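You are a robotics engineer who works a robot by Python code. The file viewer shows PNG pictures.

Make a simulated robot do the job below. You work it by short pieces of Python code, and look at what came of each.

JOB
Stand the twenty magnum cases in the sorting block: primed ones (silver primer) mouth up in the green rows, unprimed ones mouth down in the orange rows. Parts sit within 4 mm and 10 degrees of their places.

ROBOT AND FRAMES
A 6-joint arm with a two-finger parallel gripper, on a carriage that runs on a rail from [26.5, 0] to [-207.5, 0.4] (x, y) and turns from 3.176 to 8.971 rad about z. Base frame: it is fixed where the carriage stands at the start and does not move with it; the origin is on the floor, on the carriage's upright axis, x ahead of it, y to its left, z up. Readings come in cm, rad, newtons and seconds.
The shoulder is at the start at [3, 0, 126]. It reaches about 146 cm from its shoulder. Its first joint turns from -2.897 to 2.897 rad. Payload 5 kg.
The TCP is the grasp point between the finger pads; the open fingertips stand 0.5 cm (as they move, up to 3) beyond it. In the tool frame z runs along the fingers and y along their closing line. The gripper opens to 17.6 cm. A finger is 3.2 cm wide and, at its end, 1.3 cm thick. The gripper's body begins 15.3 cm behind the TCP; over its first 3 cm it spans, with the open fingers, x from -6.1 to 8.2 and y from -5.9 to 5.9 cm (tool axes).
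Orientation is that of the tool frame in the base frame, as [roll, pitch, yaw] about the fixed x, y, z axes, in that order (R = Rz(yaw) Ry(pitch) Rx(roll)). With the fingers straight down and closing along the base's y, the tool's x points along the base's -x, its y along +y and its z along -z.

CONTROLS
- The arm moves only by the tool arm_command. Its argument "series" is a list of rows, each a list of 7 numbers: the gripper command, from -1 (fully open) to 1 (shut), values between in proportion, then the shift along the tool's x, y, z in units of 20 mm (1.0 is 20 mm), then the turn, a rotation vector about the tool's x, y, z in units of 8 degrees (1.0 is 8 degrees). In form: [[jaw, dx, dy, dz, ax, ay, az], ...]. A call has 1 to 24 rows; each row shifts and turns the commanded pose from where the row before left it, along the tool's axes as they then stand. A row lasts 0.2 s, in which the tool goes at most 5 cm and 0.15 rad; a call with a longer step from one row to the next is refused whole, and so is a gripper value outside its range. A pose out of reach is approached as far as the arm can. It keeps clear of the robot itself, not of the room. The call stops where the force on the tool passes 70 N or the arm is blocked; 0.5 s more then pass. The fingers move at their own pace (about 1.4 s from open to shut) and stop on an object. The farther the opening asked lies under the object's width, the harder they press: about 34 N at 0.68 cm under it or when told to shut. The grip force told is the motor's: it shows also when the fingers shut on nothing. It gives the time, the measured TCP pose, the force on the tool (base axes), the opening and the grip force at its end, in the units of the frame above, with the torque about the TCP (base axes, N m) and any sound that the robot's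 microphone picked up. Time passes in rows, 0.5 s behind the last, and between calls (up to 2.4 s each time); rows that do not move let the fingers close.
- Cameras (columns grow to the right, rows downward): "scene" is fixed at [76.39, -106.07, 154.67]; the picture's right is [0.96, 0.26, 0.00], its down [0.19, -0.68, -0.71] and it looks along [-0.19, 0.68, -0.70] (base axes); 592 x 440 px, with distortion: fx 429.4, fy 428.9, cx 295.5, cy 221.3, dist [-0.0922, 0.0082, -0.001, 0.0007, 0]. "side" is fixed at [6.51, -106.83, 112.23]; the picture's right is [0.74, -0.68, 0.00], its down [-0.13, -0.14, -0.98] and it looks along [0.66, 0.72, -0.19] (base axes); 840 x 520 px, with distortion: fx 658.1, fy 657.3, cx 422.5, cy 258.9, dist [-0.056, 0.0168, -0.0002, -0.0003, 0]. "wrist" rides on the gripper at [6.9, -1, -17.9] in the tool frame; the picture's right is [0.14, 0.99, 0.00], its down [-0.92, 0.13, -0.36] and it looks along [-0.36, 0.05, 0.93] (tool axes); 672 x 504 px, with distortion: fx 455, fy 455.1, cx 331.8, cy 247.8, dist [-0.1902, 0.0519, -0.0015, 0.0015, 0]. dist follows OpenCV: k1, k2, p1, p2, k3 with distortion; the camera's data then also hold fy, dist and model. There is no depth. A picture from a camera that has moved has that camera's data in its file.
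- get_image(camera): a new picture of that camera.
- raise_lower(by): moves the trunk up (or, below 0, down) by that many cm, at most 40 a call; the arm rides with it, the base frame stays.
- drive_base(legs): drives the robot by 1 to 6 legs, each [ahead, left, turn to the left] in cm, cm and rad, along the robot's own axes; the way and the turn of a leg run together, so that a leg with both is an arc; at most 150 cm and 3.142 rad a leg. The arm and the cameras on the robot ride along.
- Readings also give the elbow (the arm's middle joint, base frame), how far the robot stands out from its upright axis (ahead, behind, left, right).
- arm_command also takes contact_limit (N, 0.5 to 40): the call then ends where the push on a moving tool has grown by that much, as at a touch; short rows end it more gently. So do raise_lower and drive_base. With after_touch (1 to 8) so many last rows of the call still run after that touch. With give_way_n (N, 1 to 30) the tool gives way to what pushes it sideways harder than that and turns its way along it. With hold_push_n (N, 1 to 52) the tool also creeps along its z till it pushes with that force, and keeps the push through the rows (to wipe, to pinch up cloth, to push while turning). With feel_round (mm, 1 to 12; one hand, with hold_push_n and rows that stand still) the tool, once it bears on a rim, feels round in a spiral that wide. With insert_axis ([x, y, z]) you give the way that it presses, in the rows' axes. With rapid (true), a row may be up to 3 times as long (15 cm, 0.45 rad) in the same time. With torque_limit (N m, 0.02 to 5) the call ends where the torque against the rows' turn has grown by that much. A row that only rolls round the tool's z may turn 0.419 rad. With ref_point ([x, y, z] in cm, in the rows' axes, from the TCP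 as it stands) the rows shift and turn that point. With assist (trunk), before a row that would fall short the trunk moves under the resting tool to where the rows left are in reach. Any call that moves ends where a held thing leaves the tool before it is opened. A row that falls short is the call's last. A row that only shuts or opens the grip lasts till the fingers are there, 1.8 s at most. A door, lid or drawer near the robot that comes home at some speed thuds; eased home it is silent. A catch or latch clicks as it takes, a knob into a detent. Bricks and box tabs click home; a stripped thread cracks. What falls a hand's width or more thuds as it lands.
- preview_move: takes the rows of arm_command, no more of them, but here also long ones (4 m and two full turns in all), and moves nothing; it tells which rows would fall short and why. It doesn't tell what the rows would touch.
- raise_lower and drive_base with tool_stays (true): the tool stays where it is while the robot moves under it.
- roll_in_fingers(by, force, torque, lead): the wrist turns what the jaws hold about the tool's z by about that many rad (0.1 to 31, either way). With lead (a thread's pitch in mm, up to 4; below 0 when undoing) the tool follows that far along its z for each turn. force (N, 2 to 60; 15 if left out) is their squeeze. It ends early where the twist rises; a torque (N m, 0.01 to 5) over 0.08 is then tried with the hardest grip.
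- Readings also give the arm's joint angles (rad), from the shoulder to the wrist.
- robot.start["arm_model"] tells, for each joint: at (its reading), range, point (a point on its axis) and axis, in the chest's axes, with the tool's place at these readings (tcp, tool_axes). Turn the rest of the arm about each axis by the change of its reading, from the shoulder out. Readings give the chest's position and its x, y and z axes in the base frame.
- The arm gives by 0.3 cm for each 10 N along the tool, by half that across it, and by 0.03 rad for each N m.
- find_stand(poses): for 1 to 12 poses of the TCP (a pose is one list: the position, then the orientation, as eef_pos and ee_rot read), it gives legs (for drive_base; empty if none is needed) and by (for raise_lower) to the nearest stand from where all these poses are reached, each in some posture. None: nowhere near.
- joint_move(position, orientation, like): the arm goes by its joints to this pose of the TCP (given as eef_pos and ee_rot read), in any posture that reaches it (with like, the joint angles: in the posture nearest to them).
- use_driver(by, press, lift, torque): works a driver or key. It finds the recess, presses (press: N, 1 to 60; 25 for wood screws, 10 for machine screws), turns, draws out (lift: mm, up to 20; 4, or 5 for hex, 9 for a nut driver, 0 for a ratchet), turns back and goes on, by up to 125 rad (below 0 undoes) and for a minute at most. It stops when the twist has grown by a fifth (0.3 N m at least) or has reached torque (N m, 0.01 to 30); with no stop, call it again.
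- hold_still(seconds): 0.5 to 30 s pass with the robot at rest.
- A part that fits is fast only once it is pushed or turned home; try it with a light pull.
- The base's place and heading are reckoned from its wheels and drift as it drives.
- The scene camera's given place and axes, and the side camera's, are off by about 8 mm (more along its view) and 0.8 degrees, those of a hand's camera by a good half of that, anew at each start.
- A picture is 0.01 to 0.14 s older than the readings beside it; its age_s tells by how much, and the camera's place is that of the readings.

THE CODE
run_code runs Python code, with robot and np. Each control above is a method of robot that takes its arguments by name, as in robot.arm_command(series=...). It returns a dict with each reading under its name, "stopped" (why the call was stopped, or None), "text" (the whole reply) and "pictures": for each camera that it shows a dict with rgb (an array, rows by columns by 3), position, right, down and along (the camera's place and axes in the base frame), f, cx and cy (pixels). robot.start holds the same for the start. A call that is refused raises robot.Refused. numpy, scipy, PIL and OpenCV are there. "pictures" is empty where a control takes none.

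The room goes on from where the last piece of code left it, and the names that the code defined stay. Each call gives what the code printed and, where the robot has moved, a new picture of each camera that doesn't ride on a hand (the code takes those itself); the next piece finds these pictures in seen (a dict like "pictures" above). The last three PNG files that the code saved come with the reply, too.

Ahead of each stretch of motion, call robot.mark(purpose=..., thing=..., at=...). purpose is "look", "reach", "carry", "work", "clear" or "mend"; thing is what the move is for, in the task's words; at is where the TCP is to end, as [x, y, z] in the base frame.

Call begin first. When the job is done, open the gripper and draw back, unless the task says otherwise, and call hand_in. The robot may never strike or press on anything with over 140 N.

Request:
begin()

```text
The code runs in /workdir/runs/start0.
time_s: 0.0
eef_pos: [26.05, -61.16, 108.19]
ee_rot: [3.141, 0.001, 3.141]
ft_force: [-0.5, -1.1, -0.1]
torque: [-0.01, -0.02, -0.01]
finger_gap: 17.59
grasp_force: 0.1
joint angles: [1.21, 0.541, 0.0, 2.058, 0.0, 0.543, -1.21]
elbow: [16.37, -34.97, 179.55]
trunk travel left (down, up): [-22.7, 12.3]
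robot x, y, heading: [0.32, -0.06, 0.0]
stands out: [49.5, 230.5, 35.0, 73.2]
chest position: [-0.05, 0.03, 126.04]
chest axes: [[1.0, 0.0, 0.0], [0.0, 1.0, 0.0], [0.0, 0.0, 1.0]]
at 0 s; pictures: scene, side
```

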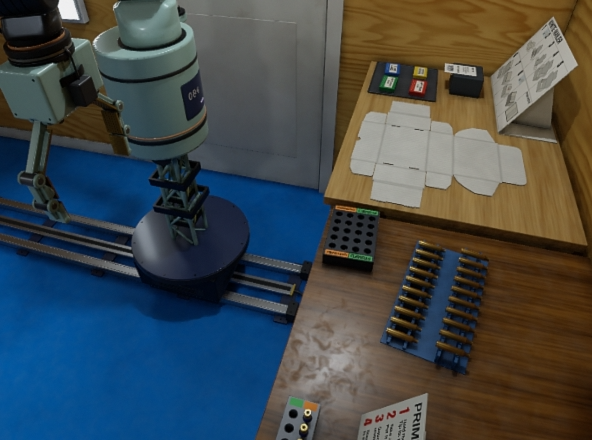

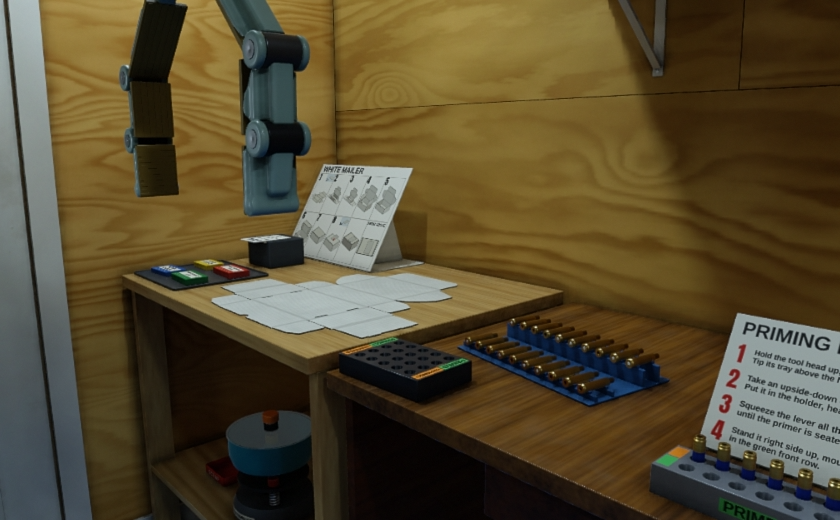

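```python
import cv2, json
from PIL import Image
print(robot.start.keys())
print(robot.start['arm_model'])
for k,v in robot.start['pictures'].items():
    print(k,{a:b for a,b in v.items() if a!='rgb'})
w=robot.get_image(camera='wrist')
print(w.keys()); print(w['text'])
p=w['pictures']['wrist']
print({a:b for a,b in p.items() if a!='rgb'})
Image.fromarray(p['rgb']).save('w.png')
sc=robot.start['pictures']['scene']['rgb']; sd=robot.start['pictures']['side']['rgb']
def crop(im,x0,y0,x1,y1,s,fn):
    Image.fromarray(cv2.resize(im[y0:y1,x0:x1],None,fx=s,fy=s,interpolation=cv2.INTER_CUBIC)).save(fn)
crop(sc,300,190,520,390,5,'a.png'); crop(sd,320,290,690,420,4,'b.png')
```

```text
dict_keys(['stopped', 'text', 'time_s', 'eef_pos', 'ee_rot', 'ft_force', 'torque', 'finger_gap', 'grasp_force', 'joint angles', 'elbow', 'trunk travel left (down, up)', 'robot x, y, heading', 'stands out', 'chest position', 'chest axes', 'pictures', 'arm_model'])
{'at': [1.20934, 0.54105, 0.0, 2.05757, -0.00017, 0.54297, -1.20934], 'range': [[-2.86234, 2.86234], [-1.46608, 2.05949], [0.0, 0.0], [0.03491, 2.56563], [-2.86234, 2.86234], [-2.00713, 2.00713], [-3.00197, 3.00197]], 'point': [[3.0, 0.0, -17.8], [3.0, 0.0, 0.0], [6.55, -9.39, 16.71], [16.19, -34.9, 53.37], [20.31, -45.78, 42.8], [26.15, -61.24, 15.42], [26.15, -61.24, 8.42]], 'axis': [[0.0, 0.0, -1.0], [0.9354, 0.3536, 0.0], [0.0, 0.0, 0.0], [0.9354, 0.3536, 0.0], [0.1827, -0.4833, -0.8562], [0.9353, 0.3537, -0.0001], [-0.0001, 0.0, -1.0]], 'slides': [False, False, False, False, False, False, False], 'tcp': [26.15, -61.24, -17.88], 'tool_axes': [[-1.0, -0.0001, 0.0001], [-0.0001, 1.0, 0.0], [-0.0001, 0.0, -1.0]]}
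scene {'position': array([  76.39, -106.07,  154.67]), 'right': array([0.9647, 0.2634, 0.    ]), 'down': array([ 0.1855, -0.6794, -0.71  ]), 'along': array([-0.187 ,  0.6849, -0.7042]), 'f': 429.4, 'cx': 295.5, 'cy': 221.3, 'fy': 428.9, 'dist': array([-0.0922,  0.0082, -0.001 ,  0.0007,  0.    ]), 'model': 'radial', 'age_s': 0.025}
wrist {'position': array([ 19.23, -62.12, 126.07]), 'right': array([-1.378e-01,  9.905e-01, -1.000e-04]), 'down': array([0.9233, 0.1285, 0.3618]), 'along': array([ 0.3584,  0.0498, -0.9323]), 'f': 455.0, 'cx': 331.8, 'cy': 247.8, 'fy': 455.1, 'dist': array([-0.1902,  0.0519, -0.0015,  0.0015,  0.    ]), 'model': 'radial', 'age_s': 0.04}
side {'position': array([   6.51, -106.83,  112.23]), 'right': array([ 0.7369, -0.6761,  0.    ]), 'down': array([-0.1271, -0.1385, -0.9822]), 'along': array([ 0.664 ,  0.7237, -0.188 ]), 'f': 658.1, 'cx': 422.5, 'cy': 258.9, 'fy': 657.3, 'dist': array([-0.056 ,  0.0168, -0.0002, -0.0003,  0.    ]), 'model': 'radial', 'age_s': 0.037}
dict_keys(['stopped', 'text', 'taken', 'pictures'])
taken
{'position': array([ 19.23, -62.12, 126.07]), 'right': array([-1.378e-01,  9.905e-01, -1.000e-04]), 'down': array([0.9233, 0.1285, 0.3618]), 'along': array([ 0.3584,  0.0498, -0.9323]), 'f': 455.0, 'cx': 331.8, 'cy': 247.8, 'fy': 455.1, 'dist': array([-0.1902,  0.0519, -0.0015,  0.0015,  0.    ]), 'model': 'radial', 'age_s': 0.04}
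at 0 s; pictures: w.png, a.png, b.png
```

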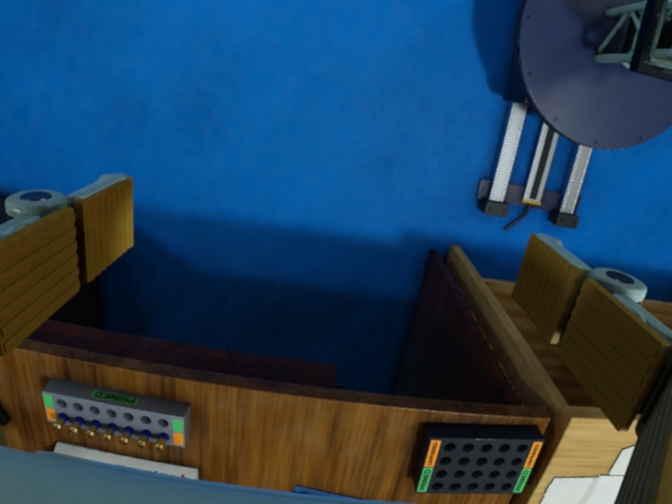

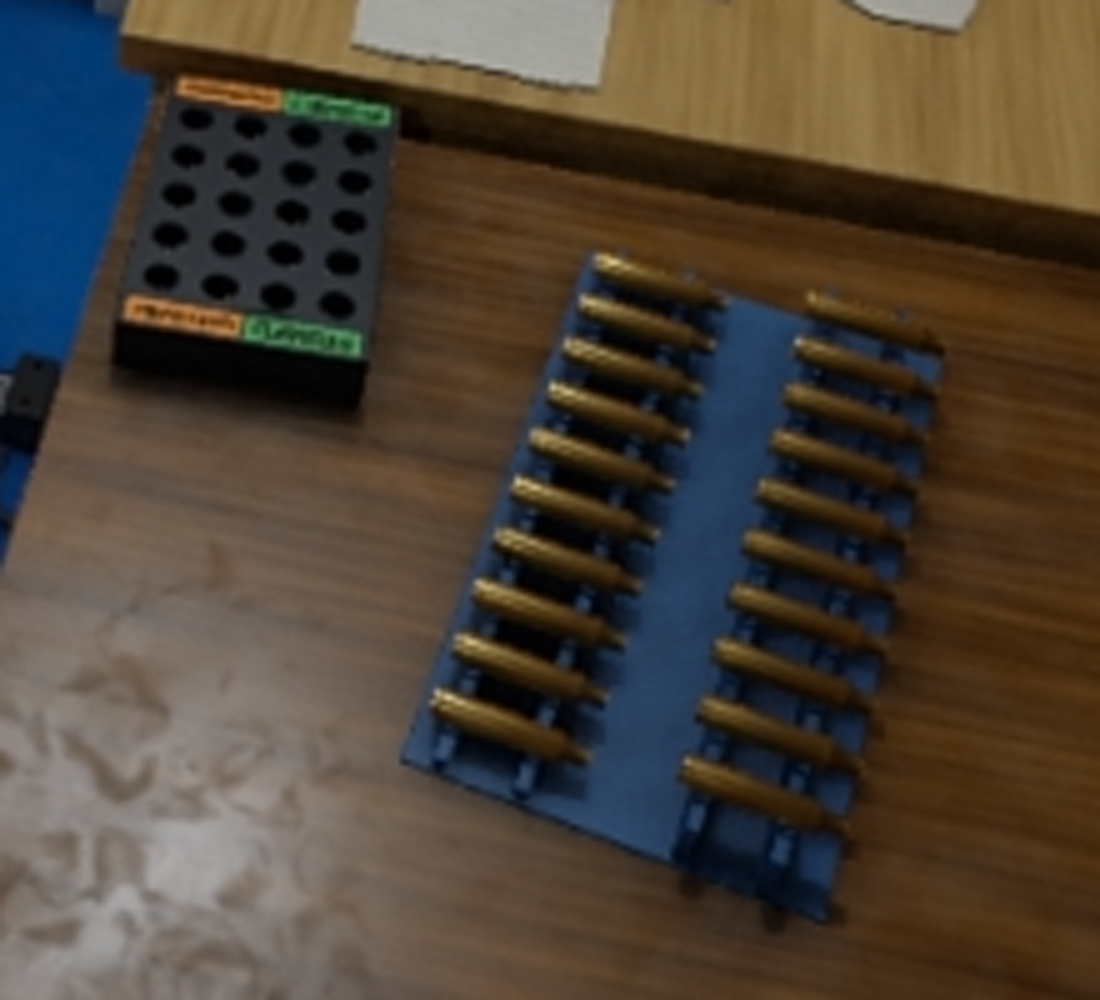

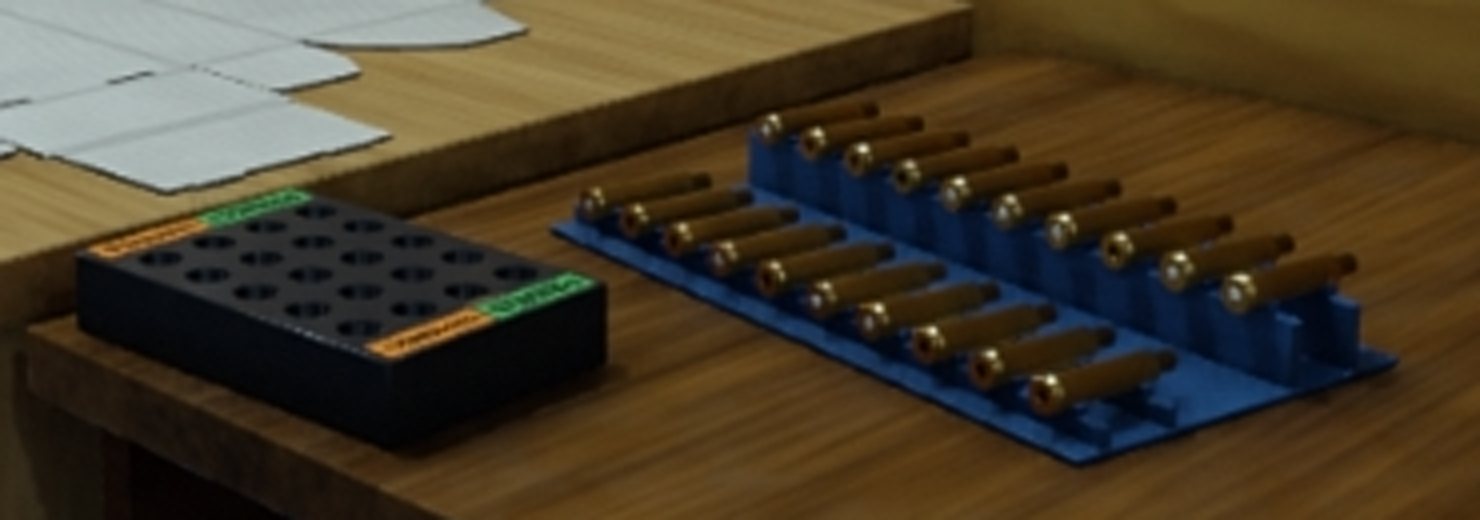

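```python
from scipy.spatial.transform import Rotation as Rot
from scipy.optimize import least_squares
def camR(c): return np.array([c['right'],c['down'],c['along']],float)
def camK(c): return np.array([[c['f'],0,c['cx']],[0,c['fy'],c['cy']],[0,0,1.]])
def proj(c,P):
    P=np.atleast_2d(np.array(P,float)); X=(P-c['position'])@camR(c).T
    x=X[:,0]/X[:,2]; y=X[:,1]/X[:,2]; k1,k2,p1,p2,k3=c['dist']; r2=x*x+y*y
    d=1+k1*r2+k2*r2**2+k3*r2**3
    xd=x*d+2*p1*x*y+p2*(r2+2*x*x); yd=y*d+p1*(r2+2*y*y)+2*p2*x*y
    return np.c_[xd*c['f']+c['cx'],yd*c['fy']+c['cy']]
def ray(c,uv):
    uv=np.atleast_2d(np.array(uv,float))
    n=cv2.undistortPointsIter(uv.reshape(-1,1,2),camK(c),np.array(c['dist']),None,None,(3,100,1e-10)).reshape(-1,2)
    d=np.c_[n,np.ones(len(n))]@camR(c); return d/np.linalg.norm(d,axis=1)[:,None]
def onz(c,uv,z):
    d=ray(c,uv); t=(z-c['position'][2])/d[:,2]; return c['position']+d*t[:,None]
def tri(obs):
    A=np.zeros((3,3));b=np.zeros(3)
    for c,uv in obs:
        d=ray(c,uv)[0]; M=np.eye(3)-np.outer(d,d); A+=M; b+=M@c['position']
    P=np.linalg.solve(A,b)
    return P,[np.round(proj(c,P)[0]-uv,1) for c,uv in obs]
np.set_printoptions(precision=2,suppress=True,linewidth=160)
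S0=robot.start['pictures']['scene']; D0=robot.start['pictures']['side']; W0=p
fa=lambda x,y:((x+.5)/5-.5+300,(y+.5)/5-.5+190); fb=lambda x,y:((x+.5)/4-.5+320,(y+.5)/4-.5+290)
for n,a,b in [('hole o near',(160,276),(360,328)),('hole o far',(196,119),(160,258)),('hole g near',(337,304),(516,273)),('hole g far',(360,143),(315,211)),
 ('head f0',(437,703),(1046,395)),('head f9',(596,265),(591,203)),('head b0',(686,770),(1238,294)),('head b9',(811,303),(770,127)),
 ('mouth f0',(586,757),(1172,360)),('mouth b0',(848,830),(1352,265)),('mouth f9',(722,302),(708,181)),('mouth b9',(942,345),(875,109)),
 ('plate',(402,762),(1078,463)),('plate2',(828,920),(1397,360)),('blockfoot',(113,366),(388,447))]:
    print(n,*tri([(S0,fa(*a)),(D0,fb(*b))]))
crop(W0['rgb'],400,400,570,504,7,'a.png')
crop(sd,455,305,675,405,7,'b.png')
```

```text
hole o near [ 66.79 -37.78  78.19] [array([0.4, 2.1]), array([-2.6, -2.4])]
hole o far [ 66.3  -26.42  78.07] [array([0.4, 1.7]), array([-2., -2.])]
hole g near [ 75.24 -37.36  78.19] [array([0.4, 2.2]), array([-2.5, -2.3])]
hole g far [ 74.73 -25.99  78.07] [array([0.4, 1.8]), array([-2., -2.])]
head f0 [ 82.51 -56.83  76.84] [array([0.3, 2.4]), array([-2.9, -2.1])]
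head f9 [ 87.22 -30.03  76.65] [array([0.4, 1.9]), array([-2.1, -1.8])]
head b0 [ 92.35 -58.57  78.65] [array([0.3, 2.6]), array([-2.9, -2. ])]
head b9 [ 97.17 -31.79  78.56] [array([0.5, 2.2]), array([-2.2, -1.9])]
mouth f0 [ 88.72 -57.99  76.9 ] [array([0.4, 3.1]), array([-3.5, -2.5])]
mouth b0 [ 98.71 -59.74  78.6 ] [array([0.4, 3. ]), array([-3.2, -2.1])]
mouth f9 [ 93.42 -31.23  76.74] [array([0.5, 2.7]), array([-2.8, -2.4])]
mouth b9 [103.29 -33.    78.55] [array([0.5, 2.7]), array([-2.6, -2.2])]
plate [ 81.58 -58.9   75.16] [array([0.2, 2.4]), array([-2.9, -2.1])]
plate2 [ 98.93 -61.81  75.17] [array([0.3, 2.8]), array([-3.1, -1.9])]
blockfoot [ 65.34 -41.    74.89] [array([0.3, 1.8]), array([-2.2, -2. ])]
at 0 s; pictures: a.png, b.png
```

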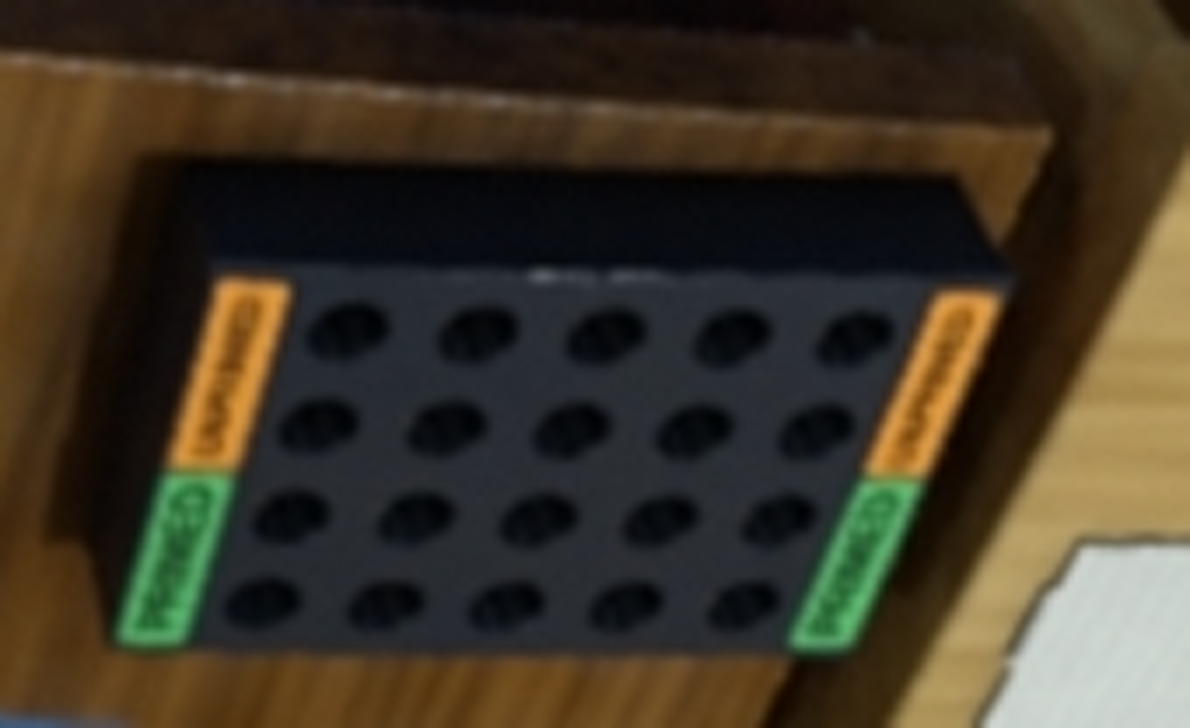

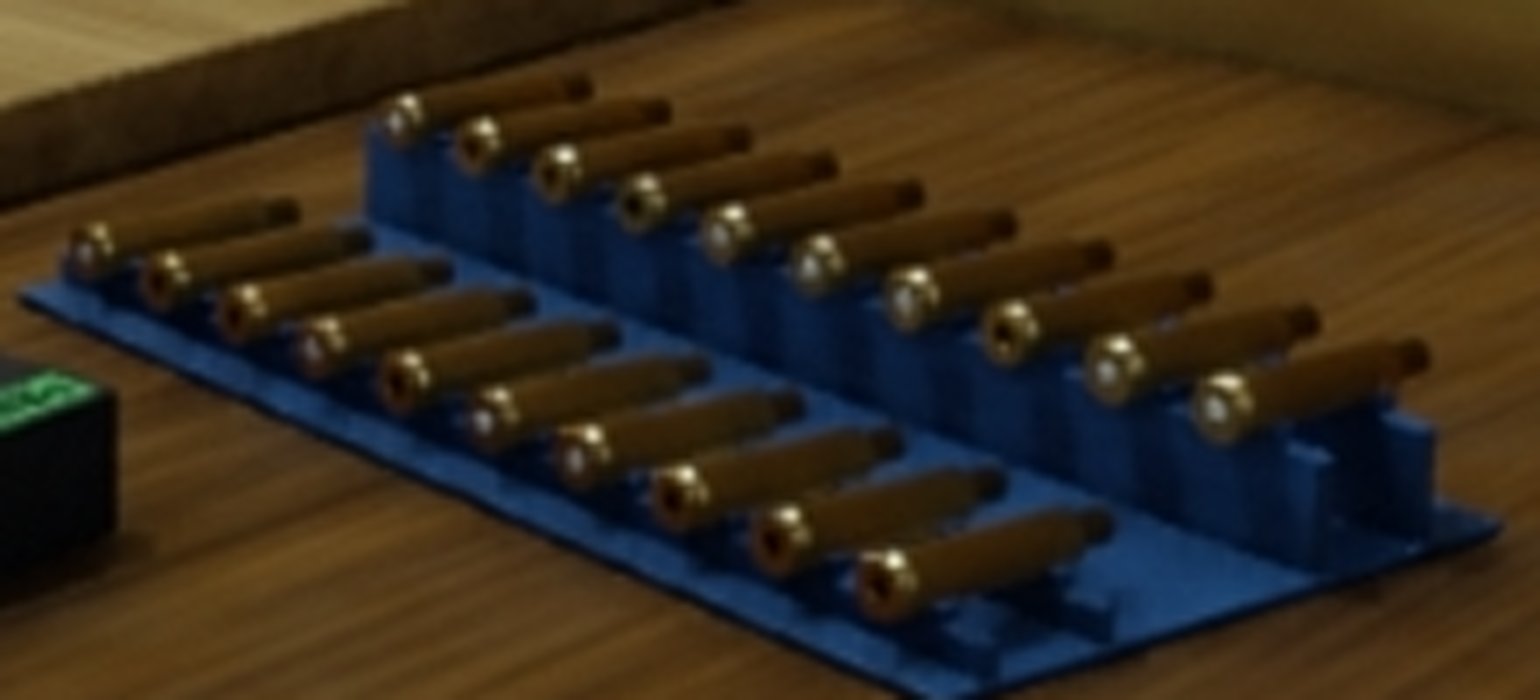

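```python
for n,a,b in [('light table back corner',(587,246),(563,291)),('light table front corner',(324,194),(306,361)),('sign top',(428,393),(738,314))]:
    print(n,*tri([(S0,a),(D0,b)]))
print(onz(D0,[(600,306),(700,325)],75))
def onplane(c,uv,ax,val):
    d=ray(c,uv); t=(val-c['position'][ax])/d[:,ax]; return c['position']+d*t[:,None]
for X in (115,118,120): print(onplane(D0,[(657,75),(660,0),(335,100)],0,X))
crop(sd,100,0,340,230,4,'a.png'); crop(sc,0,0,150,240,4,'b.png')
im=(255*(sd/255.)**0.6).astype(np.uint8); crop(im,540,330,690,415,9,'c.png')
```

```text
light table back corner [129.32 -20.24  76.89] [array([0.4, 1.7]), array([-1.5, -1.2])]
light table front corner [ 60.87 -18.74  76.48] [array([0.8, 2.9]), array([-3.5, -3.7])]
sign top [ 89.03 -75.01  90.25] [array([0.3, 3.7]), array([-4. , -2.2])]
[[129.48 -30.48  75.  ]
 [131.34 -52.32  75.  ]]
[[115.   -48.49 122.33]
 [115.   -48.31 134.78]
 [115.    47.32 121.39]]
[[118.   -46.88 122.6 ]
 [118.   -46.69 135.41]
 [118.    51.59 121.65]]
[[120.   -45.8  122.79]
 [120.   -45.61 135.82]
 [120.    54.43 121.82]]
at 0 s; pictures: a.png, b.png, c.png
```

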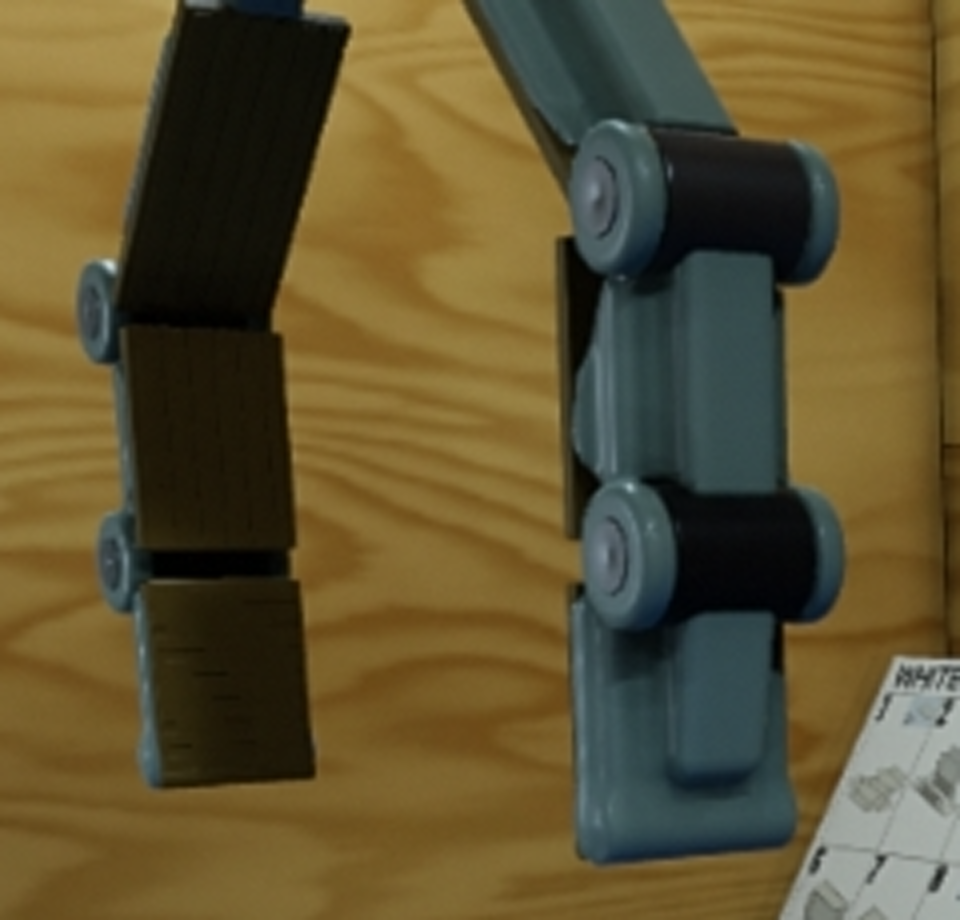

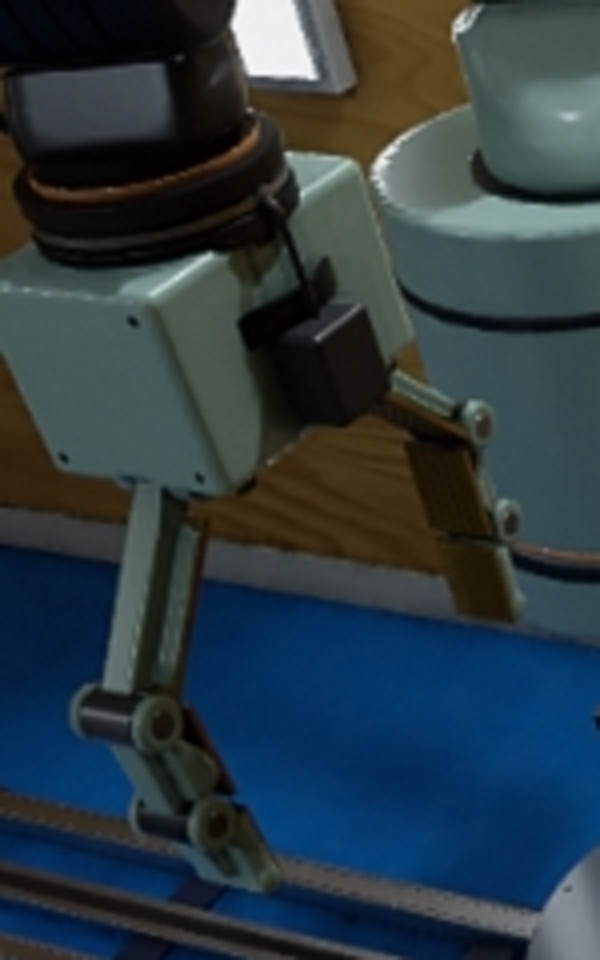

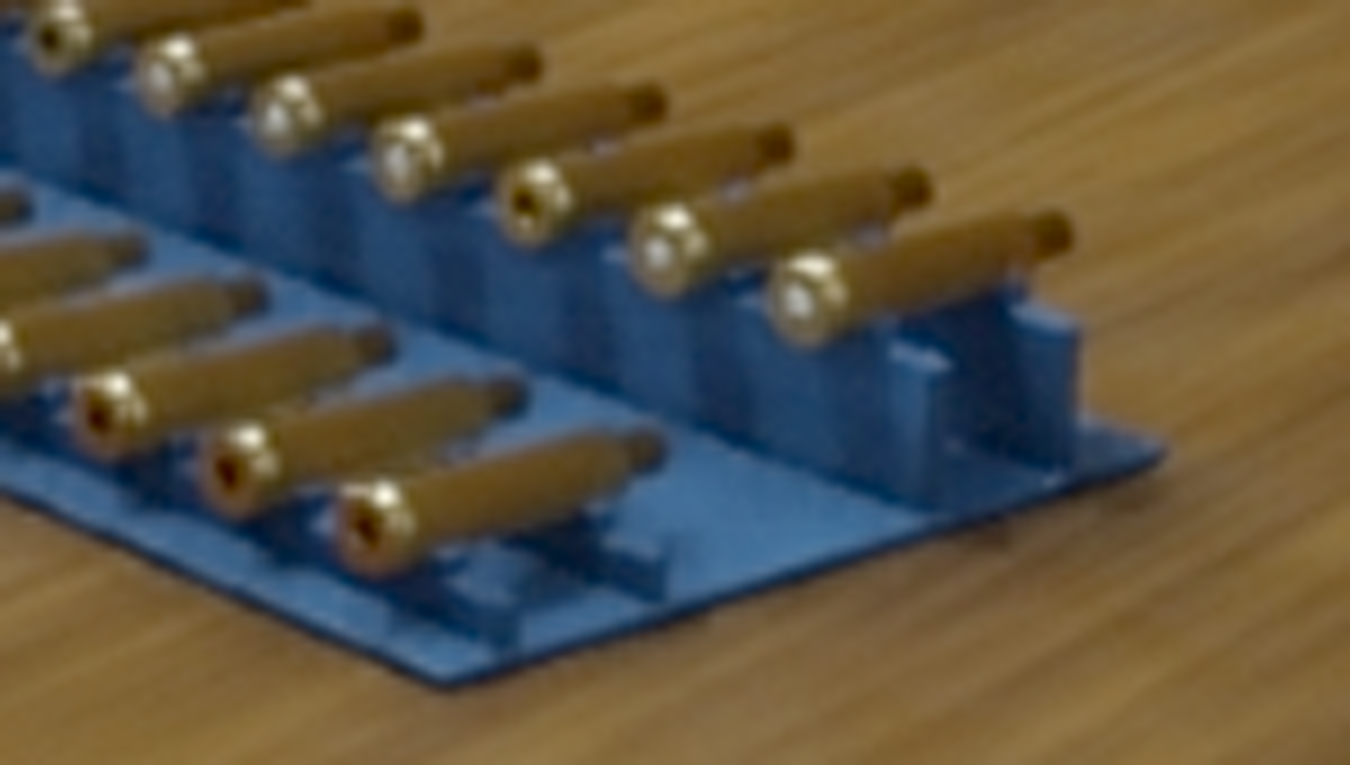

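```python
AM=robot.start['arm_model']; q0=np.array(AM['at']); PT=np.array(AM['point']); AX=np.array(AM['axis']); RG=np.array(AM['range'])
Rt0=np.array(AM['tool_axes']).T; tcp0=np.array(AM['tcp'])
def fk(q,chest,full=False):
    R=np.eye(3); t=np.zeros(3); pts=[]
    for i in range(7):
        pts.append(R@PT[i]+t+chest)
        if i==2: continue
        Ri=Rot.from_rotvec(AX[i]/np.linalg.norm(AX[i])*(q[i]-q0[i])).as_matrix()
        t=t+R@(PT[i]-Ri@PT[i]); R=R@Ri
    if full: return R@tcp0+t+chest,R@Rt0,np.array(pts)
    return R@tcp0+t+chest,R@Rt0
idx=[0,1,3,4,5,6]
def ik(P,R,qi,chest):
    def f(x):
        q=np.zeros(7); q[idx]=x; p_,R_=fk(q,chest)
        return np.r_[p_-P,30*Rot.from_matrix(R_@R.T).as_rotvec()]
    s=least_squares(f,np.array(qi)[idx]); q=np.zeros(7); q[idx]=s.x
    return q,np.linalg.norm(s.fun)
def Rtool(az,tilt,camtop):
    # fingers point toward azimuth az, tilt from straight down; camtop: tool x on the upper side
    az,tilt=np.radians([az,tilt]); h=np.array([np.cos(az),np.sin(az),0]); z=h*np.sin(tilt)-np.array([0,0,1])*np.cos(tilt)
    x=h*np.cos(tilt)+np.array([0,0,1])*np.sin(tilt)
    if not camtop: x=-x
    return np.c_[x,np.cross(z,x),z]
def interp(P0,R0,P1,R1,n):
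    rv=Rot.from_matrix(R1@R0.T).as_rotvec()
    return [(P0+(P1-P0)*s,Rot.from_rotvec(rv*s).as_matrix()@R0) for s in np.linspace(0,1,n+1)[1:]]
def track(poses,q,chest,show=False):
    Q=[]
    for P,R in poses:
        q,e=ik(P,R,q,chest); Q.append(np.r_[q,e])
    return np.array(Q)
Ps=np.array(robot.start['eef_pos']); Rs=Rot.from_euler('xyz',robot.start['ee_rot']).as_matrix()
for cx_,cz in [(0,126),(15,126),(15,110),(24,126)]:
  ch=np.array([cx_,0,cz]); print('chest',ch)
  for name,Ra,Rb,Pa,Pb in [('PA',Rtool(170,25,True),Rtool(47.5,65,False),[102,-33,81],[73,-28,83]),('PA',Rtool(170,25,True),Rtool(47.5,65,False),[98,-59,81],[70,-40,83]),
                         ('UB',Rtool(-10,25,False),Rtool(47.5,65,True),[86,-33,79],[67,-28,83]),('UB',Rtool(-10,25,False),Rtool(47.5,65,True),[81,-57,79],[65,-40,83])]:
    Pa=np.array(Pa,float);Pb=np.array(Pb,float)
    Q=track(interp(Ps+[cx_,0,cz-126],Rs,Pa,Ra,8),q0,ch); qa=Q[-1,:7]
    Q2=track(interp(Pa,Ra,Pb,Rb,12),qa,ch)
    print(name,Q[-1],Q2[-1],'min q6',Q2[:,5].min().round(2),'maxstep',np.abs(np.diff(Q2[:,:7],axis=0)).max().round(2),'elbow',fk(qa,ch,True)[2][3],'wrist',fk(qa,ch,True)[2][5])
```

```text
chest [  0   0 126]
PA [ 0.3   1.62  0.    0.16 -0.06  1.68 -0.13  4.66] [ 0.79  2.55  0.   -1.51  1.21  1.83 -1.1   0.  ] min q6 1.67 maxstep 0.61 elbow [ 64.71 -19.35 118.43] wrist [109.5  -33.39 112.94]
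PA [ 0.51  1.61  0.    0.16 -0.15  1.56 -0.34  9.13] [ 0.93  1.25  0.    1.67  1.29  1.19 -2.91  0.  ] min q6 0.72 maxstep 0.53 elbow [ 59.44 -31.73 119.06] wrist [100.4  -54.76 114.02]
UB [ 0.42  1.07  0.    1.81  2.58  0.19 -2.81  0.  ] [ 0.86  1.22  0.    1.93  1.46  1.13 -0.01  0.  ] min q6 0.17 maxstep 0.65 elbow [ 57.01 -23.88 153.45] wrist [ 72.14 -30.56 109.18]
UB [ 0.7   1.12  0.    1.59  1.36  0.22 -1.84  0.  ] [0.98 1.24 0.   1.74 1.26 1.18 0.17 0.  ] min q6 0.3 maxstep 0.33 elbow [ 49.09 -39.21 150.07] wrist [ 67.14 -54.56 109.18]
chest [ 15   0 126]
PA [ 0.35  1.34  0.    0.9  -0.07  1.34 -0.14  0.  ] [ 0.97  1.22  0.    2.05  1.4   1.11 -3.28  0.  ] min q6 0.43 maxstep 0.53 elbow [ 78.41 -21.88 136.61] wrist [115.86 -35.44 111.18]
PA [ 0.58  1.63  0.    0.16 -0.17  1.73 -0.4   0.53] [ 1.1   1.23  0.    1.86  1.19  1.16 -3.08  0.  ] min q6 0.6 maxstep 0.38 elbow [ 72.02 -35.36 117.54] wrist [111.23 -61.01 111.39]
UB [ 0.51  1.02  0.    2.12  2.8   0.44 -3.14  0.  ] [ 1.05  1.22  0.    2.12  1.35  1.08 -0.21  0.  ] min q6 0.31 maxstep 0.54 elbow [ 68.23 -28.36 156.22] wrist [ 72.14 -30.56 109.18]
UB [ 0.84  1.06  0.    1.87  2.02  0.29 -2.66  0.  ] [1.17 1.22 0.   1.91 1.14 1.14 0.01 0.  ] min q6 0.28 maxstep 0.53 elbow [ 57.31 -43.65 154.1 ] wrist [ 67.14 -54.56 109.18]
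chest [ 15   0 110]
PA [ 0.35  1.16  0.    0.95 -0.07  1.46 -0.15  0.  ] [ 0.97  0.95  0.    2.17  1.34  1.14 -3.12  0.  ] min q6 0.55 maxstep 0.42 elbow [ 75.77 -20.93 131.57] wrist [115.86 -35.44 111.18]
PA [ 0.58  1.44  0.    0.28 -0.17  1.82 -0.41  0.  ] [ 1.1   0.98  0.    1.97  1.14  1.21 -2.95  0.  ] min q6 0.74 maxstep 0.32 elbow [ 72.38 -35.61 113.9 ] wrist [111.86 -61.44 111.18]
UB [ 0.51  0.76  0.    2.17  2.52  0.25 -2.85  0.  ] [ 1.05  0.95  0.    2.24  1.28  1.12 -0.05  0.  ] min q6 0.21 maxstep 0.66 elbow [ 59.64 -23.51 154.2 ] wrist [ 72.14 -30.56 109.18]
UB [ 0.84  0.83  0.    1.91  1.38  0.27 -1.99  0.  ] [1.17 0.97 0.   2.02 1.09 1.2  0.15 0.  ] min q6 0.34 maxstep 0.35 elbow [ 52.02 -37.78 150.69] wrist [ 67.14 -54.56 109.18]
chest [ 24   0 126]
PA [ 0.38  1.21  0.    1.25 -0.1   1.12 -0.14  0.  ] [ 1.1   1.22  0.    2.15  1.32  1.07 -3.38  0.  ] min q6 0.35 maxstep 0.6 elbow [ 84.93 -23.11 144.72] wrist [115.86 -35.44 111.18]
PA [ 0.63  1.35  0.    0.86 -0.19  1.33 -0.37  0.  ] [ 1.22  1.22  0.    1.94  1.1   1.13 -3.16  0.  ] min q6 0.54 maxstep 0.4 elbow [ 79.15 -37.76 135.73] wrist [111.86 -61.44 111.18]
UB [ 0.6   1.02  0.    2.29  2.82  0.59 -3.26  0.  ] [ 1.2   1.23  0.    2.19  1.25  1.03 -0.3   0.  ] min q6 0.38 maxstep 0.47 elbow [ 74.71 -32.31 156.33] wrist [ 72.14 -30.56 109.18]
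UB [ 0.94  1.03  0.    2.    2.18  0.36 -2.93  0.  ] [ 1.3   1.22  0.    1.97  1.04  1.11 -0.05  0.  ] min q6 0.31 maxstep 0.56 elbow [ 61.42 -46.79 155.44] wrist [ 67.14 -54.56 109.18]
at 0 s; pictures: none, as the robot has not moved
```

```python
def margin(Q): 
    return np.min(np.minimum(Q[:,idx]-RG[idx,0],RG[idx,1]-Q[:,idx]),axis=0)
def evalp(ch,al,camtop_pick,qs,primed=True):
    out=[]
    if primed:
        Ra=Rtool(170,al,camtop_pick); Rb=Rtool(47.5,90-al,not camtop_pick)
        L=[([101,-32.6,78.5],[75,-26,81]),([96.5,-59.3,78.5],[75.2,-37.4,81]),([91,-31,76.5],[72,-26,81]),([88,-49,76.5],[72.4,-37.5,81])]
    else:
        Ra=Rtool(-10,al,camtop_pick); Rb=Rtool(47.5,90-al,not camtop_pick)
        L=[([98.5,-35,78.5],[66.3,-26.4,81]),([95,-53,78.5],[69.6,-37.6,81]),([88,-33,76.5],[66.3,-26.4,81]),([84,-57,76.5],[66.8,-37.8,81])]
    for a,b in L:
        Pa=np.array(a)-3*Ra[:,2]; Pb=np.array(b)-3*Rb[:,2]
        qa,e=ik(Pa,Ra,qs,ch)
        out.append(np.r_[[np.r_[qa,e]],track(interp(Pa+[0,0,4],Ra,Pb+[0,0,6],Rb,10)+[(Pb,Rb)],qa,ch)])
    Q=np.vstack(out)
    return 'err %.2f marg %s min|q6| %.2f step %.2f'%(Q[:,7].max(),margin(Q),np.abs(Q[:,5]).min(),max(np.abs(np.diff(o[:,:7],axis=0)).max() for o in out)),out
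for al in (15,22):
  for cx_ in (12,16,22):
    for cz in (106,120):
        ch=np.array([cx_,0,cz])
        print(al,ch,'A',evalp(ch,al,True,[.4,1.2,0,1,0,1.4,-.2])[0],'| B',evalp(ch,al,False,[.4,1.2,0,1,0,1.4,2.9])[0])
print()
for al in (15,22):
  for cx_ in (-12,-4,4,14):
    for cz in (106,120):
        ch=np.array([cx_,0,cz])
        print(al,ch,'UB',evalp(ch,al,False,[.5,.8,0,1.7,.3,.5,-.7],False)[0])
```

```text
15 [ 12   0 106] A err 0.00 marg [ 1.78  0.82  0.37  1.45  0.49 -0.14] min|q6| 0.54 step 0.49 | B err 0.00 marg [1.78 0.82 0.37 1.45 0.49 0.01] min|q6| 0.54 step 0.49
15 [ 12   0 120] A err 0.00 marg [ 1.78  0.69  0.41  1.29  0.62 -0.26] min|q6| 0.41 step 0.64 | B err 0.00 marg [1.78 0.69 0.41 1.29 0.62 0.01] min|q6| 0.41 step 0.64
15 [ 16   0 106] A err 0.00 marg [ 1.73  0.91  0.32  1.47  0.6  -0.18] min|q6| 0.52 step 0.51 | B err 0.00 marg [1.73 0.91 0.32 1.47 0.6  0.02] min|q6| 0.52 step 0.51
15 [ 16   0 120] A err 0.00 marg [ 1.73  0.78  0.36  1.27  0.66 -0.3 ] min|q6| 0.37 step 0.66 | B err 0.00 marg [1.73 0.78 0.36 1.27 0.66 0.01] min|q6| 0.37 step 0.66
15 [ 22   0 106] A err 0.00 marg [ 1.65  1.01  0.25  1.49  0.61 -0.23] min|q6| 0.49 step 0.54 | B err 0.00 marg [1.65 1.01 0.25 1.49 0.61 0.03] min|q6| 0.49 step 0.54
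15 [ 22   0 120] A err 0.00 marg [ 1.65  0.83  0.28  1.25  0.67 -0.36] min|q6| 0.32 step 0.72 | B err 0.00 marg [1.65 0.83 0.28 1.25 0.67 0.02] min|q6| 0.32 step 0.72
22 [ 12   0 106] A err 0.67 marg [ 1.8   0.61  0.13  1.51  0.14 -0.09] min|q6| 0.59 step 0.61 | B err 0.67 marg [1.8  0.61 0.13 1.51 0.14 0.01] min|q6| 0.59 step 0.61
22 [ 12   0 120] A err 0.72 marg [ 1.8   0.49  0.13  1.36  0.26 -0.24] min|q6| 0.45 step 0.65 | B err 0.73 marg [ 1.8   0.49  0.13  1.36  0.26 -0.  ] min|q6| 0.45 step 0.65
22 [ 16   0 106] A err 0.00 marg [ 1.75  0.79  0.32  1.53  0.37 -0.14] min|q6| 0.57 step 0.47 | B err 0.00 marg [1.75 0.79 0.32 1.53 0.37 0.01] min|q6| 0.57 step 0.47
22 [ 16   0 120] A err 0.00 marg [ 1.75  0.66  0.35  1.35  0.49 -0.29] min|q6| 0.41 step 0.59 | B err 0.00 marg [ 1.75  0.66  0.35  1.35  0.49 -0.  ] min|q6| 0.41 step 0.59
22 [ 22   0 106] A err 0.00 marg [ 1.67  0.92  0.25  1.56  0.55 -0.19] min|q6| 0.53 step 0.49 | B err 0.00 marg [1.67 0.92 0.25 1.56 0.55 0.02] min|q6| 0.53 step 0.49
22 [ 22   0 120] A err 0.00 marg [ 1.67  0.79  0.28  1.35  0.68 -0.35] min|q6| 0.37 step 0.67 | B err 0.00 marg [1.67 0.79 0.28 1.35 0.68 0.  ] min|q6| 0.37 step 0.67

15 [-12   0 106] UB err 0.00 marg [1.98 0.86 0.58 1.4  0.57 2.49] min|q6| 0.57 step 0.22
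15 [-12   0 120] UB err 0.00 marg [1.98 0.74 0.63 1.37 0.64 2.46] min|q6| 0.43 step 0.21
15 [ -4   0 106] UB err 0.00 marg [1.9  0.99 0.54 1.46 0.6  2.4 ] min|q6| 0.44 step 0.23
15 [ -4   0 120] UB err 0.00 marg [1.9  0.79 0.62 1.43 0.64 2.33] min|q6| 0.28 step 0.22
15 [  4   0 106] UB err 0.00 marg [1.81 1.02 0.43 1.53 0.6  2.27] min|q6| 0.32 step 0.23
15 [  4   0 120] UB err 0.00 marg [1.81 0.81 0.51 1.5  0.64 2.16] min|q6| 0.15 step 0.22
15 [ 14   0 106] UB err 0.00 marg [1.68 1.04 0.32 1.65 0.6  2.08] min|q6| 0.19 step 0.24
15 [ 14   0 120] UB err 0.00 marg [1.68 0.82 0.41 1.05 0.66 0.9 ] min|q6| 0.08 step 1.19
22 [-12   0 106] UB err 0.00 marg [1.99 0.95 0.66 1.43 0.71 2.34] min|q6| 0.36 step 0.21
22 [-12   0 120] UB err 0.00 marg [1.99 0.81 0.71 1.38 0.75 2.24] min|q6| 0.22 step 0.21
22 [ -4   0 106] UB err 0.00 marg [1.92 1.05 0.53 1.47 0.71 2.18] min|q6| 0.24 step 0.24
22 [ -4   0 120] UB err 0.00 marg [1.92 0.85 0.59 1.42 0.75 1.93] min|q6| 0.10 step 0.44
22 [  4   0 106] UB err 0.00 marg [1.83 1.08 0.41 1.53 0.71 1.96] min|q6| 0.15 step 0.34
22 [  4   0 120] UB err 0.00 marg [ 1.83  0.87  0.48  0.59  0.76 -0.13] min|q6| 0.11 step 1.37
22 [ 14   0 106] UB err 0.00 marg [1.7  1.1  0.3  1.1  0.71 0.94] min|q6| 0.12 step 1.14
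22 [ 14   0 120] UB err 0.00 marg [ 1.7   0.89  0.36  0.74  0.78 -0.02] min|q6| 0.10 step 1.15
at 0 s; pictures: none, as the robot has not moved
```

```python
robot.mark(purpose='reach',thing='first primed magnum case',at=[40,-61.2,108.2])
r=robot.drive_base(legs=[[14,0,0]]); print(r['text'])
r=robot.raise_lower(by=-20.5,tool_stays=True); print(r['text'])
LAST=r
VIEWS=[]
def pose(r): return np.array(r['eef_pos'],float),Rot.from_euler('xyz',r['ee_rot']).as_matrix()
def snap(tag,fn=None):
    c=robot.get_image(camera='wrist')['pictures']['wrist']; c=dict(c); c['tag']=tag; c['P'],c['R']=pose(LAST); c['gap']=LAST['finger_gap']; VIEWS.append(c)
    if fn: Image.fromarray(c['rgb']).resize((1344,1008),Image.BICUBIC).save(fn)
    return c
c=snap('stand','w.png'); print(c['position'],r['eef_pos'],r['ee_rot'])
```

```text
time_s: 1.7
eef_pos: [40.13, -61.21, 108.12]
ee_rot: [3.141, 0.001, -3.14]
ft_force: [-0.6, 0.0, 0.2]
torque: [0.01, -0.02, 0.02]
finger_gap: 17.59
grasp_force: 0.1
joint angles: [1.21, 0.541, 0.0, 2.058, -0.002, 0.543, -1.208]
elbow: [30.0, -34.86, 179.4]
trunk travel left (down, up): [-22.7, 12.3]
robot x, y, heading: [14.1, 0.02, 0.006]
stands out: [35.6, 244.4, 35.0, 73.2]
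chest position: [13.8, 0.04, 126.05]
chest axes: [[1.0, 0.0011, 0.0001], [-0.0011, 1.0, 0.0], [-0.0001, 0.0, 1.0]]
time_s: 5.3
eef_pos: [40.07, -61.03, 108.16]
ee_rot: [3.141, 0.001, -3.14]
ft_force: [0.1, -0.3, 0.4]
torque: [-0.04, 0.02, 0.01]
finger_gap: 17.59
grasp_force: 0.1
joint angles: [1.21, 0.323, 0.0, 1.881, 0.0, 0.937, -1.21]
elbow: [25.92, -23.46, 165.83]
trunk travel left (down, up): [-2.2, 32.8]
robot x, y, heading: [14.05, 0.1, 0.003]
stands out: [35.6, 244.5, 35.0, 73.2]
chest position: [13.91, -0.02, 105.65]
chest axes: [[1.0, 0.0011, 0.0], [-0.0011, 1.0, -0.0001], [0.0, 0.0001, 1.0]]
[ 33.23 -62.06 126.19] [40.07, -61.03, 108.16] [3.141, 0.001, -3.14]
at 5 s; pictures: scene, side, w.png
```

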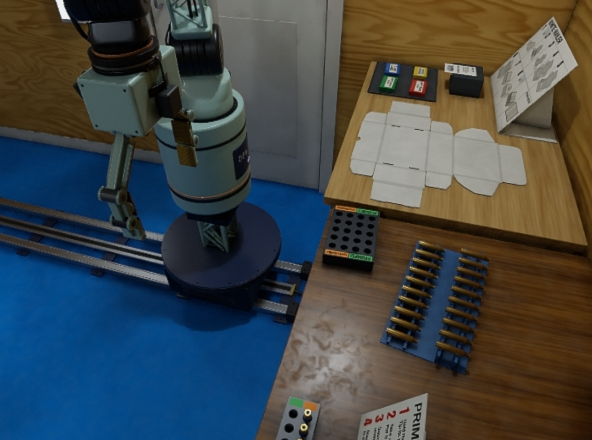

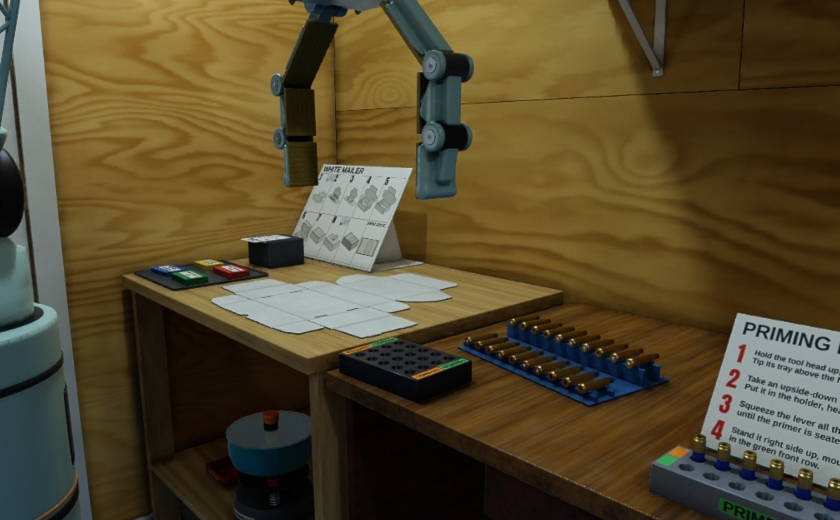

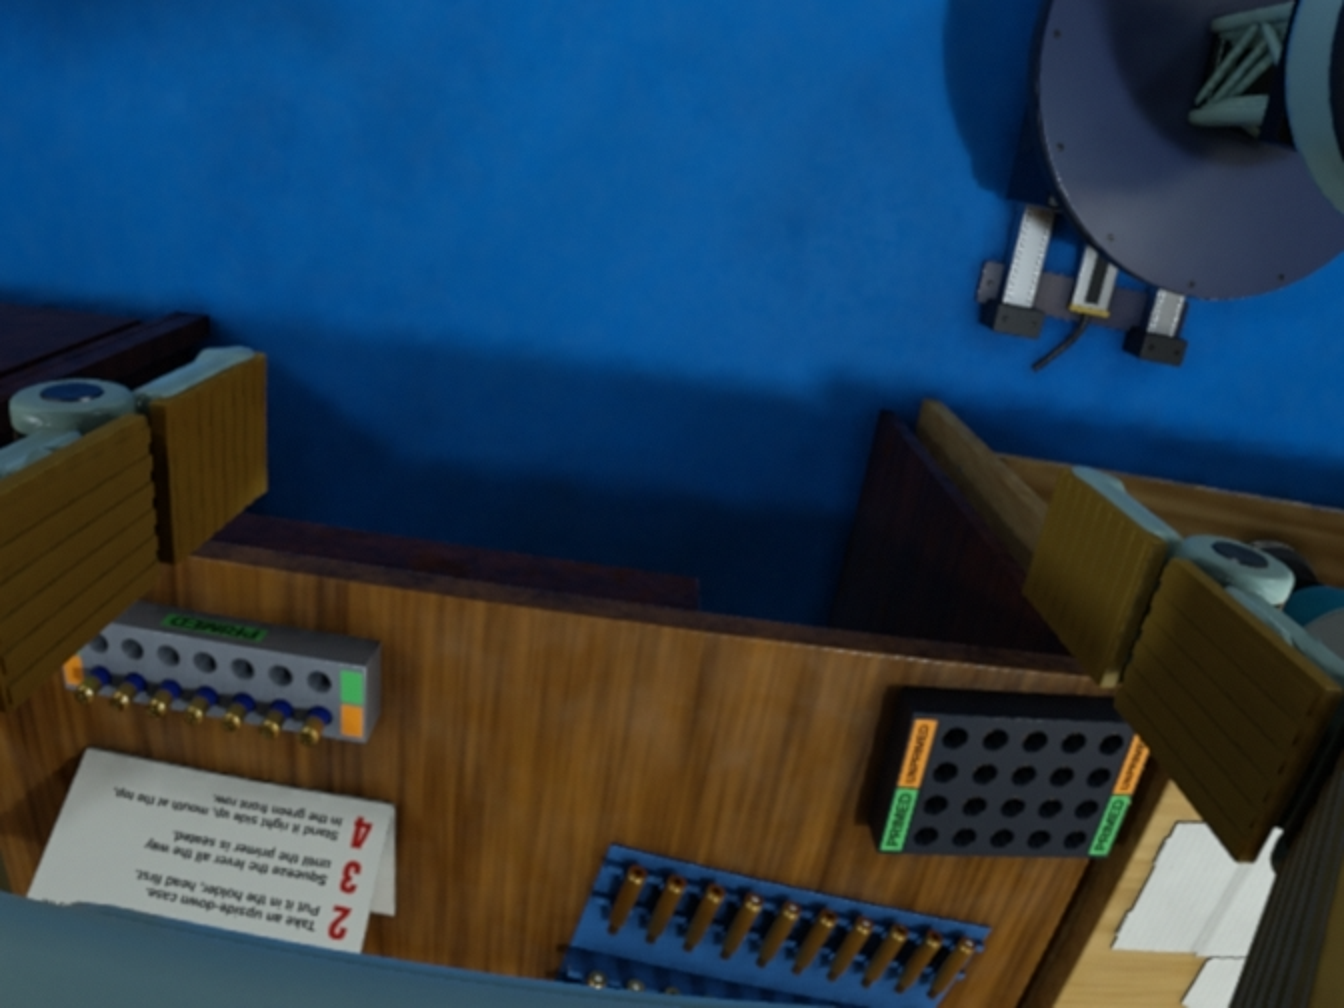

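```python
CH=np.array([13.9,0,105.6])
def rows_from(P,R,poses,jaws):
    rows=[]
    for (P1,R1),j in zip(poses,jaws):
        d=R.T@(P1-P)/2.0; a=np.degrees(Rot.from_matrix(R.T@R1).as_rotvec())/8
        rows.append([float(j)]+[float(v) for v in d]+[float(v) for v in a]); P,R=P1,R1
    return rows
def prof(n):
    v=np.minimum(np.minimum(np.arange(n)+1,n-np.arange(n))/2.5,1.0); return np.cumsum(v)/v.sum()
def seg(P0,R0,P1,R1,vmax=4.2,wmax=0.14,nmin=1):
    rv=Rot.from_matrix(R1@R0.T).as_rotvec(); n=nmin
    while True:
        s=prof(n); m=np.diff(np.r_[0,s]).max()
        if m*np.linalg.norm(P1-P0)<=vmax and m*np.linalg.norm(rv)<=wmax: break
        n+=1
    return [(P0+(P1-P0)*t,Rot.from_rotvec(rv*t).as_matrix()@R0) for t in s]
LOG=[]
CMD=pose(LAST)
def run(poses,jaws,**kw):
    global LAST,CMD
    if np.isscalar(jaws): jaws=[jaws]*len(poses)
    r=robot.arm_command(series=rows_from(CMD[0],CMD[1],poses,jaws),**kw); LAST=r
    P,R=pose(r); T=poses[-1]
    Pf,Rf=fk(np.array(r['joint angles']),np.array(r['chest position']))
    LOG.append((T,r))
    print('t',r['time_s'],'stop',r['stopped'],'err',P-T[0],'rot',np.round(1000*Rot.from_matrix(R@T[1].T).as_rotvec()),'fk',Pf-T[0],'gap',r['finger_gap'],'grip',r['grasp_force'],'F',r['ft_force'],'q',np.array(r['joint angles']),'chest',r['chest position'][2])
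    CMD=T if r['stopped'] is None else (P,R)
    return r
def Rcam(camaz,tilt): return Rtool(camaz+180,tilt,False)
WP=[(np.array([61.,-42,101]),Rcam(135,0)),(np.array([78.,-36,95]),Rcam(78,5)),(np.array([92.,-33.5,90]),Rcam(25,13)),(np.array([103.,-33,86]),Rcam(-9.5,20))]
q=np.array(LAST['joint angles']); P,R=CMD; allp=[]
for w in WP:
    s=seg(P,R,*w); Q=track(s,q,CH); q=Q[-1,:7]; P,R=w; allp+=s; print(len(s),Q[-1])
print(robot.preview_move(series=rows_from(*CMD,[allp[i] for i in range(1,len(allp),2)]+[allp[-1]],[-1]*30))['text'])
robot.mark(purpose='reach',thing='primed magnum case, far end of back row',at=[103,-33,86])
r=run(seg(*CMD,*WP[0]),-1); print(r['text']); c=snap('v1','a.png')
r=run(seg(*CMD,*WP[1]),-1); c=snap('v2','b.png')
```

```text
9 [0.76 0.33 0.   2.06 0.   0.75 0.02 0.  ]
9 [ 0.49  0.51  0.    1.91 -0.13  0.71  1.38  0.  ]
9 [ 0.35  0.77  0.    1.5  -0.19  1.04  2.46  0.  ]
6 [ 0.34  1.06  0.    0.95 -0.06  1.47  2.98  0.  ]
every row is in reach
t 7.5 stop None err [ 0.   -0.25 -0.07] rot [-8.  8. -2.] fk [-0.14 -0.35  0.09] gap 17.59 grip 0.1 F [0.2, 0.0, 0.1] q [ 0.76  0.33  0.    2.05 -0.01  0.75  0.04] chest 105.65
time_s: 7.5
eef_pos: [61.0, -42.25, 100.93]
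ee_rot: [-3.13, 0.0, 2.354]
ft_force: [0.2, 0.0, 0.1]
torque: [0.0, 0.0, 0.04]
finger_gap: 17.59
grasp_force: 0.1
joint angles: [0.761, 0.333, 0.0, 2.054, -0.014, 0.754, 0.037]
elbow: [35.42, -17.4, 165.65]
joints allow a turn about the tool's z of: [2.967, -2.967]
trunk travel left (down, up): [-2.2, 32.8]
robot x, y, heading: [14.05, 0.1, 0.003]
stands out: [56.2, 244.5, 35.0, 51.3]
chest position: [13.9, -0.04, 105.65]
chest axes: [[1.0, 0.001, 0.0001], [-0.001, 1.0, 0.0001], [-0.0001, -0.0001, 1.0]]
t 9.8 stop None err [ 0.04 -0.06 -0.21] rot [-5.  5. -2.] fk [-0.06 -0.14 -0.07] gap 17.59 grip 0.0 F [0.4, -0.4, -0.5] q [ 0.49  0.51  0.    1.91 -0.14  0.71  1.4 ] chest 105.65
at 10 s; pictures: scene, side, a.png, b.png
```

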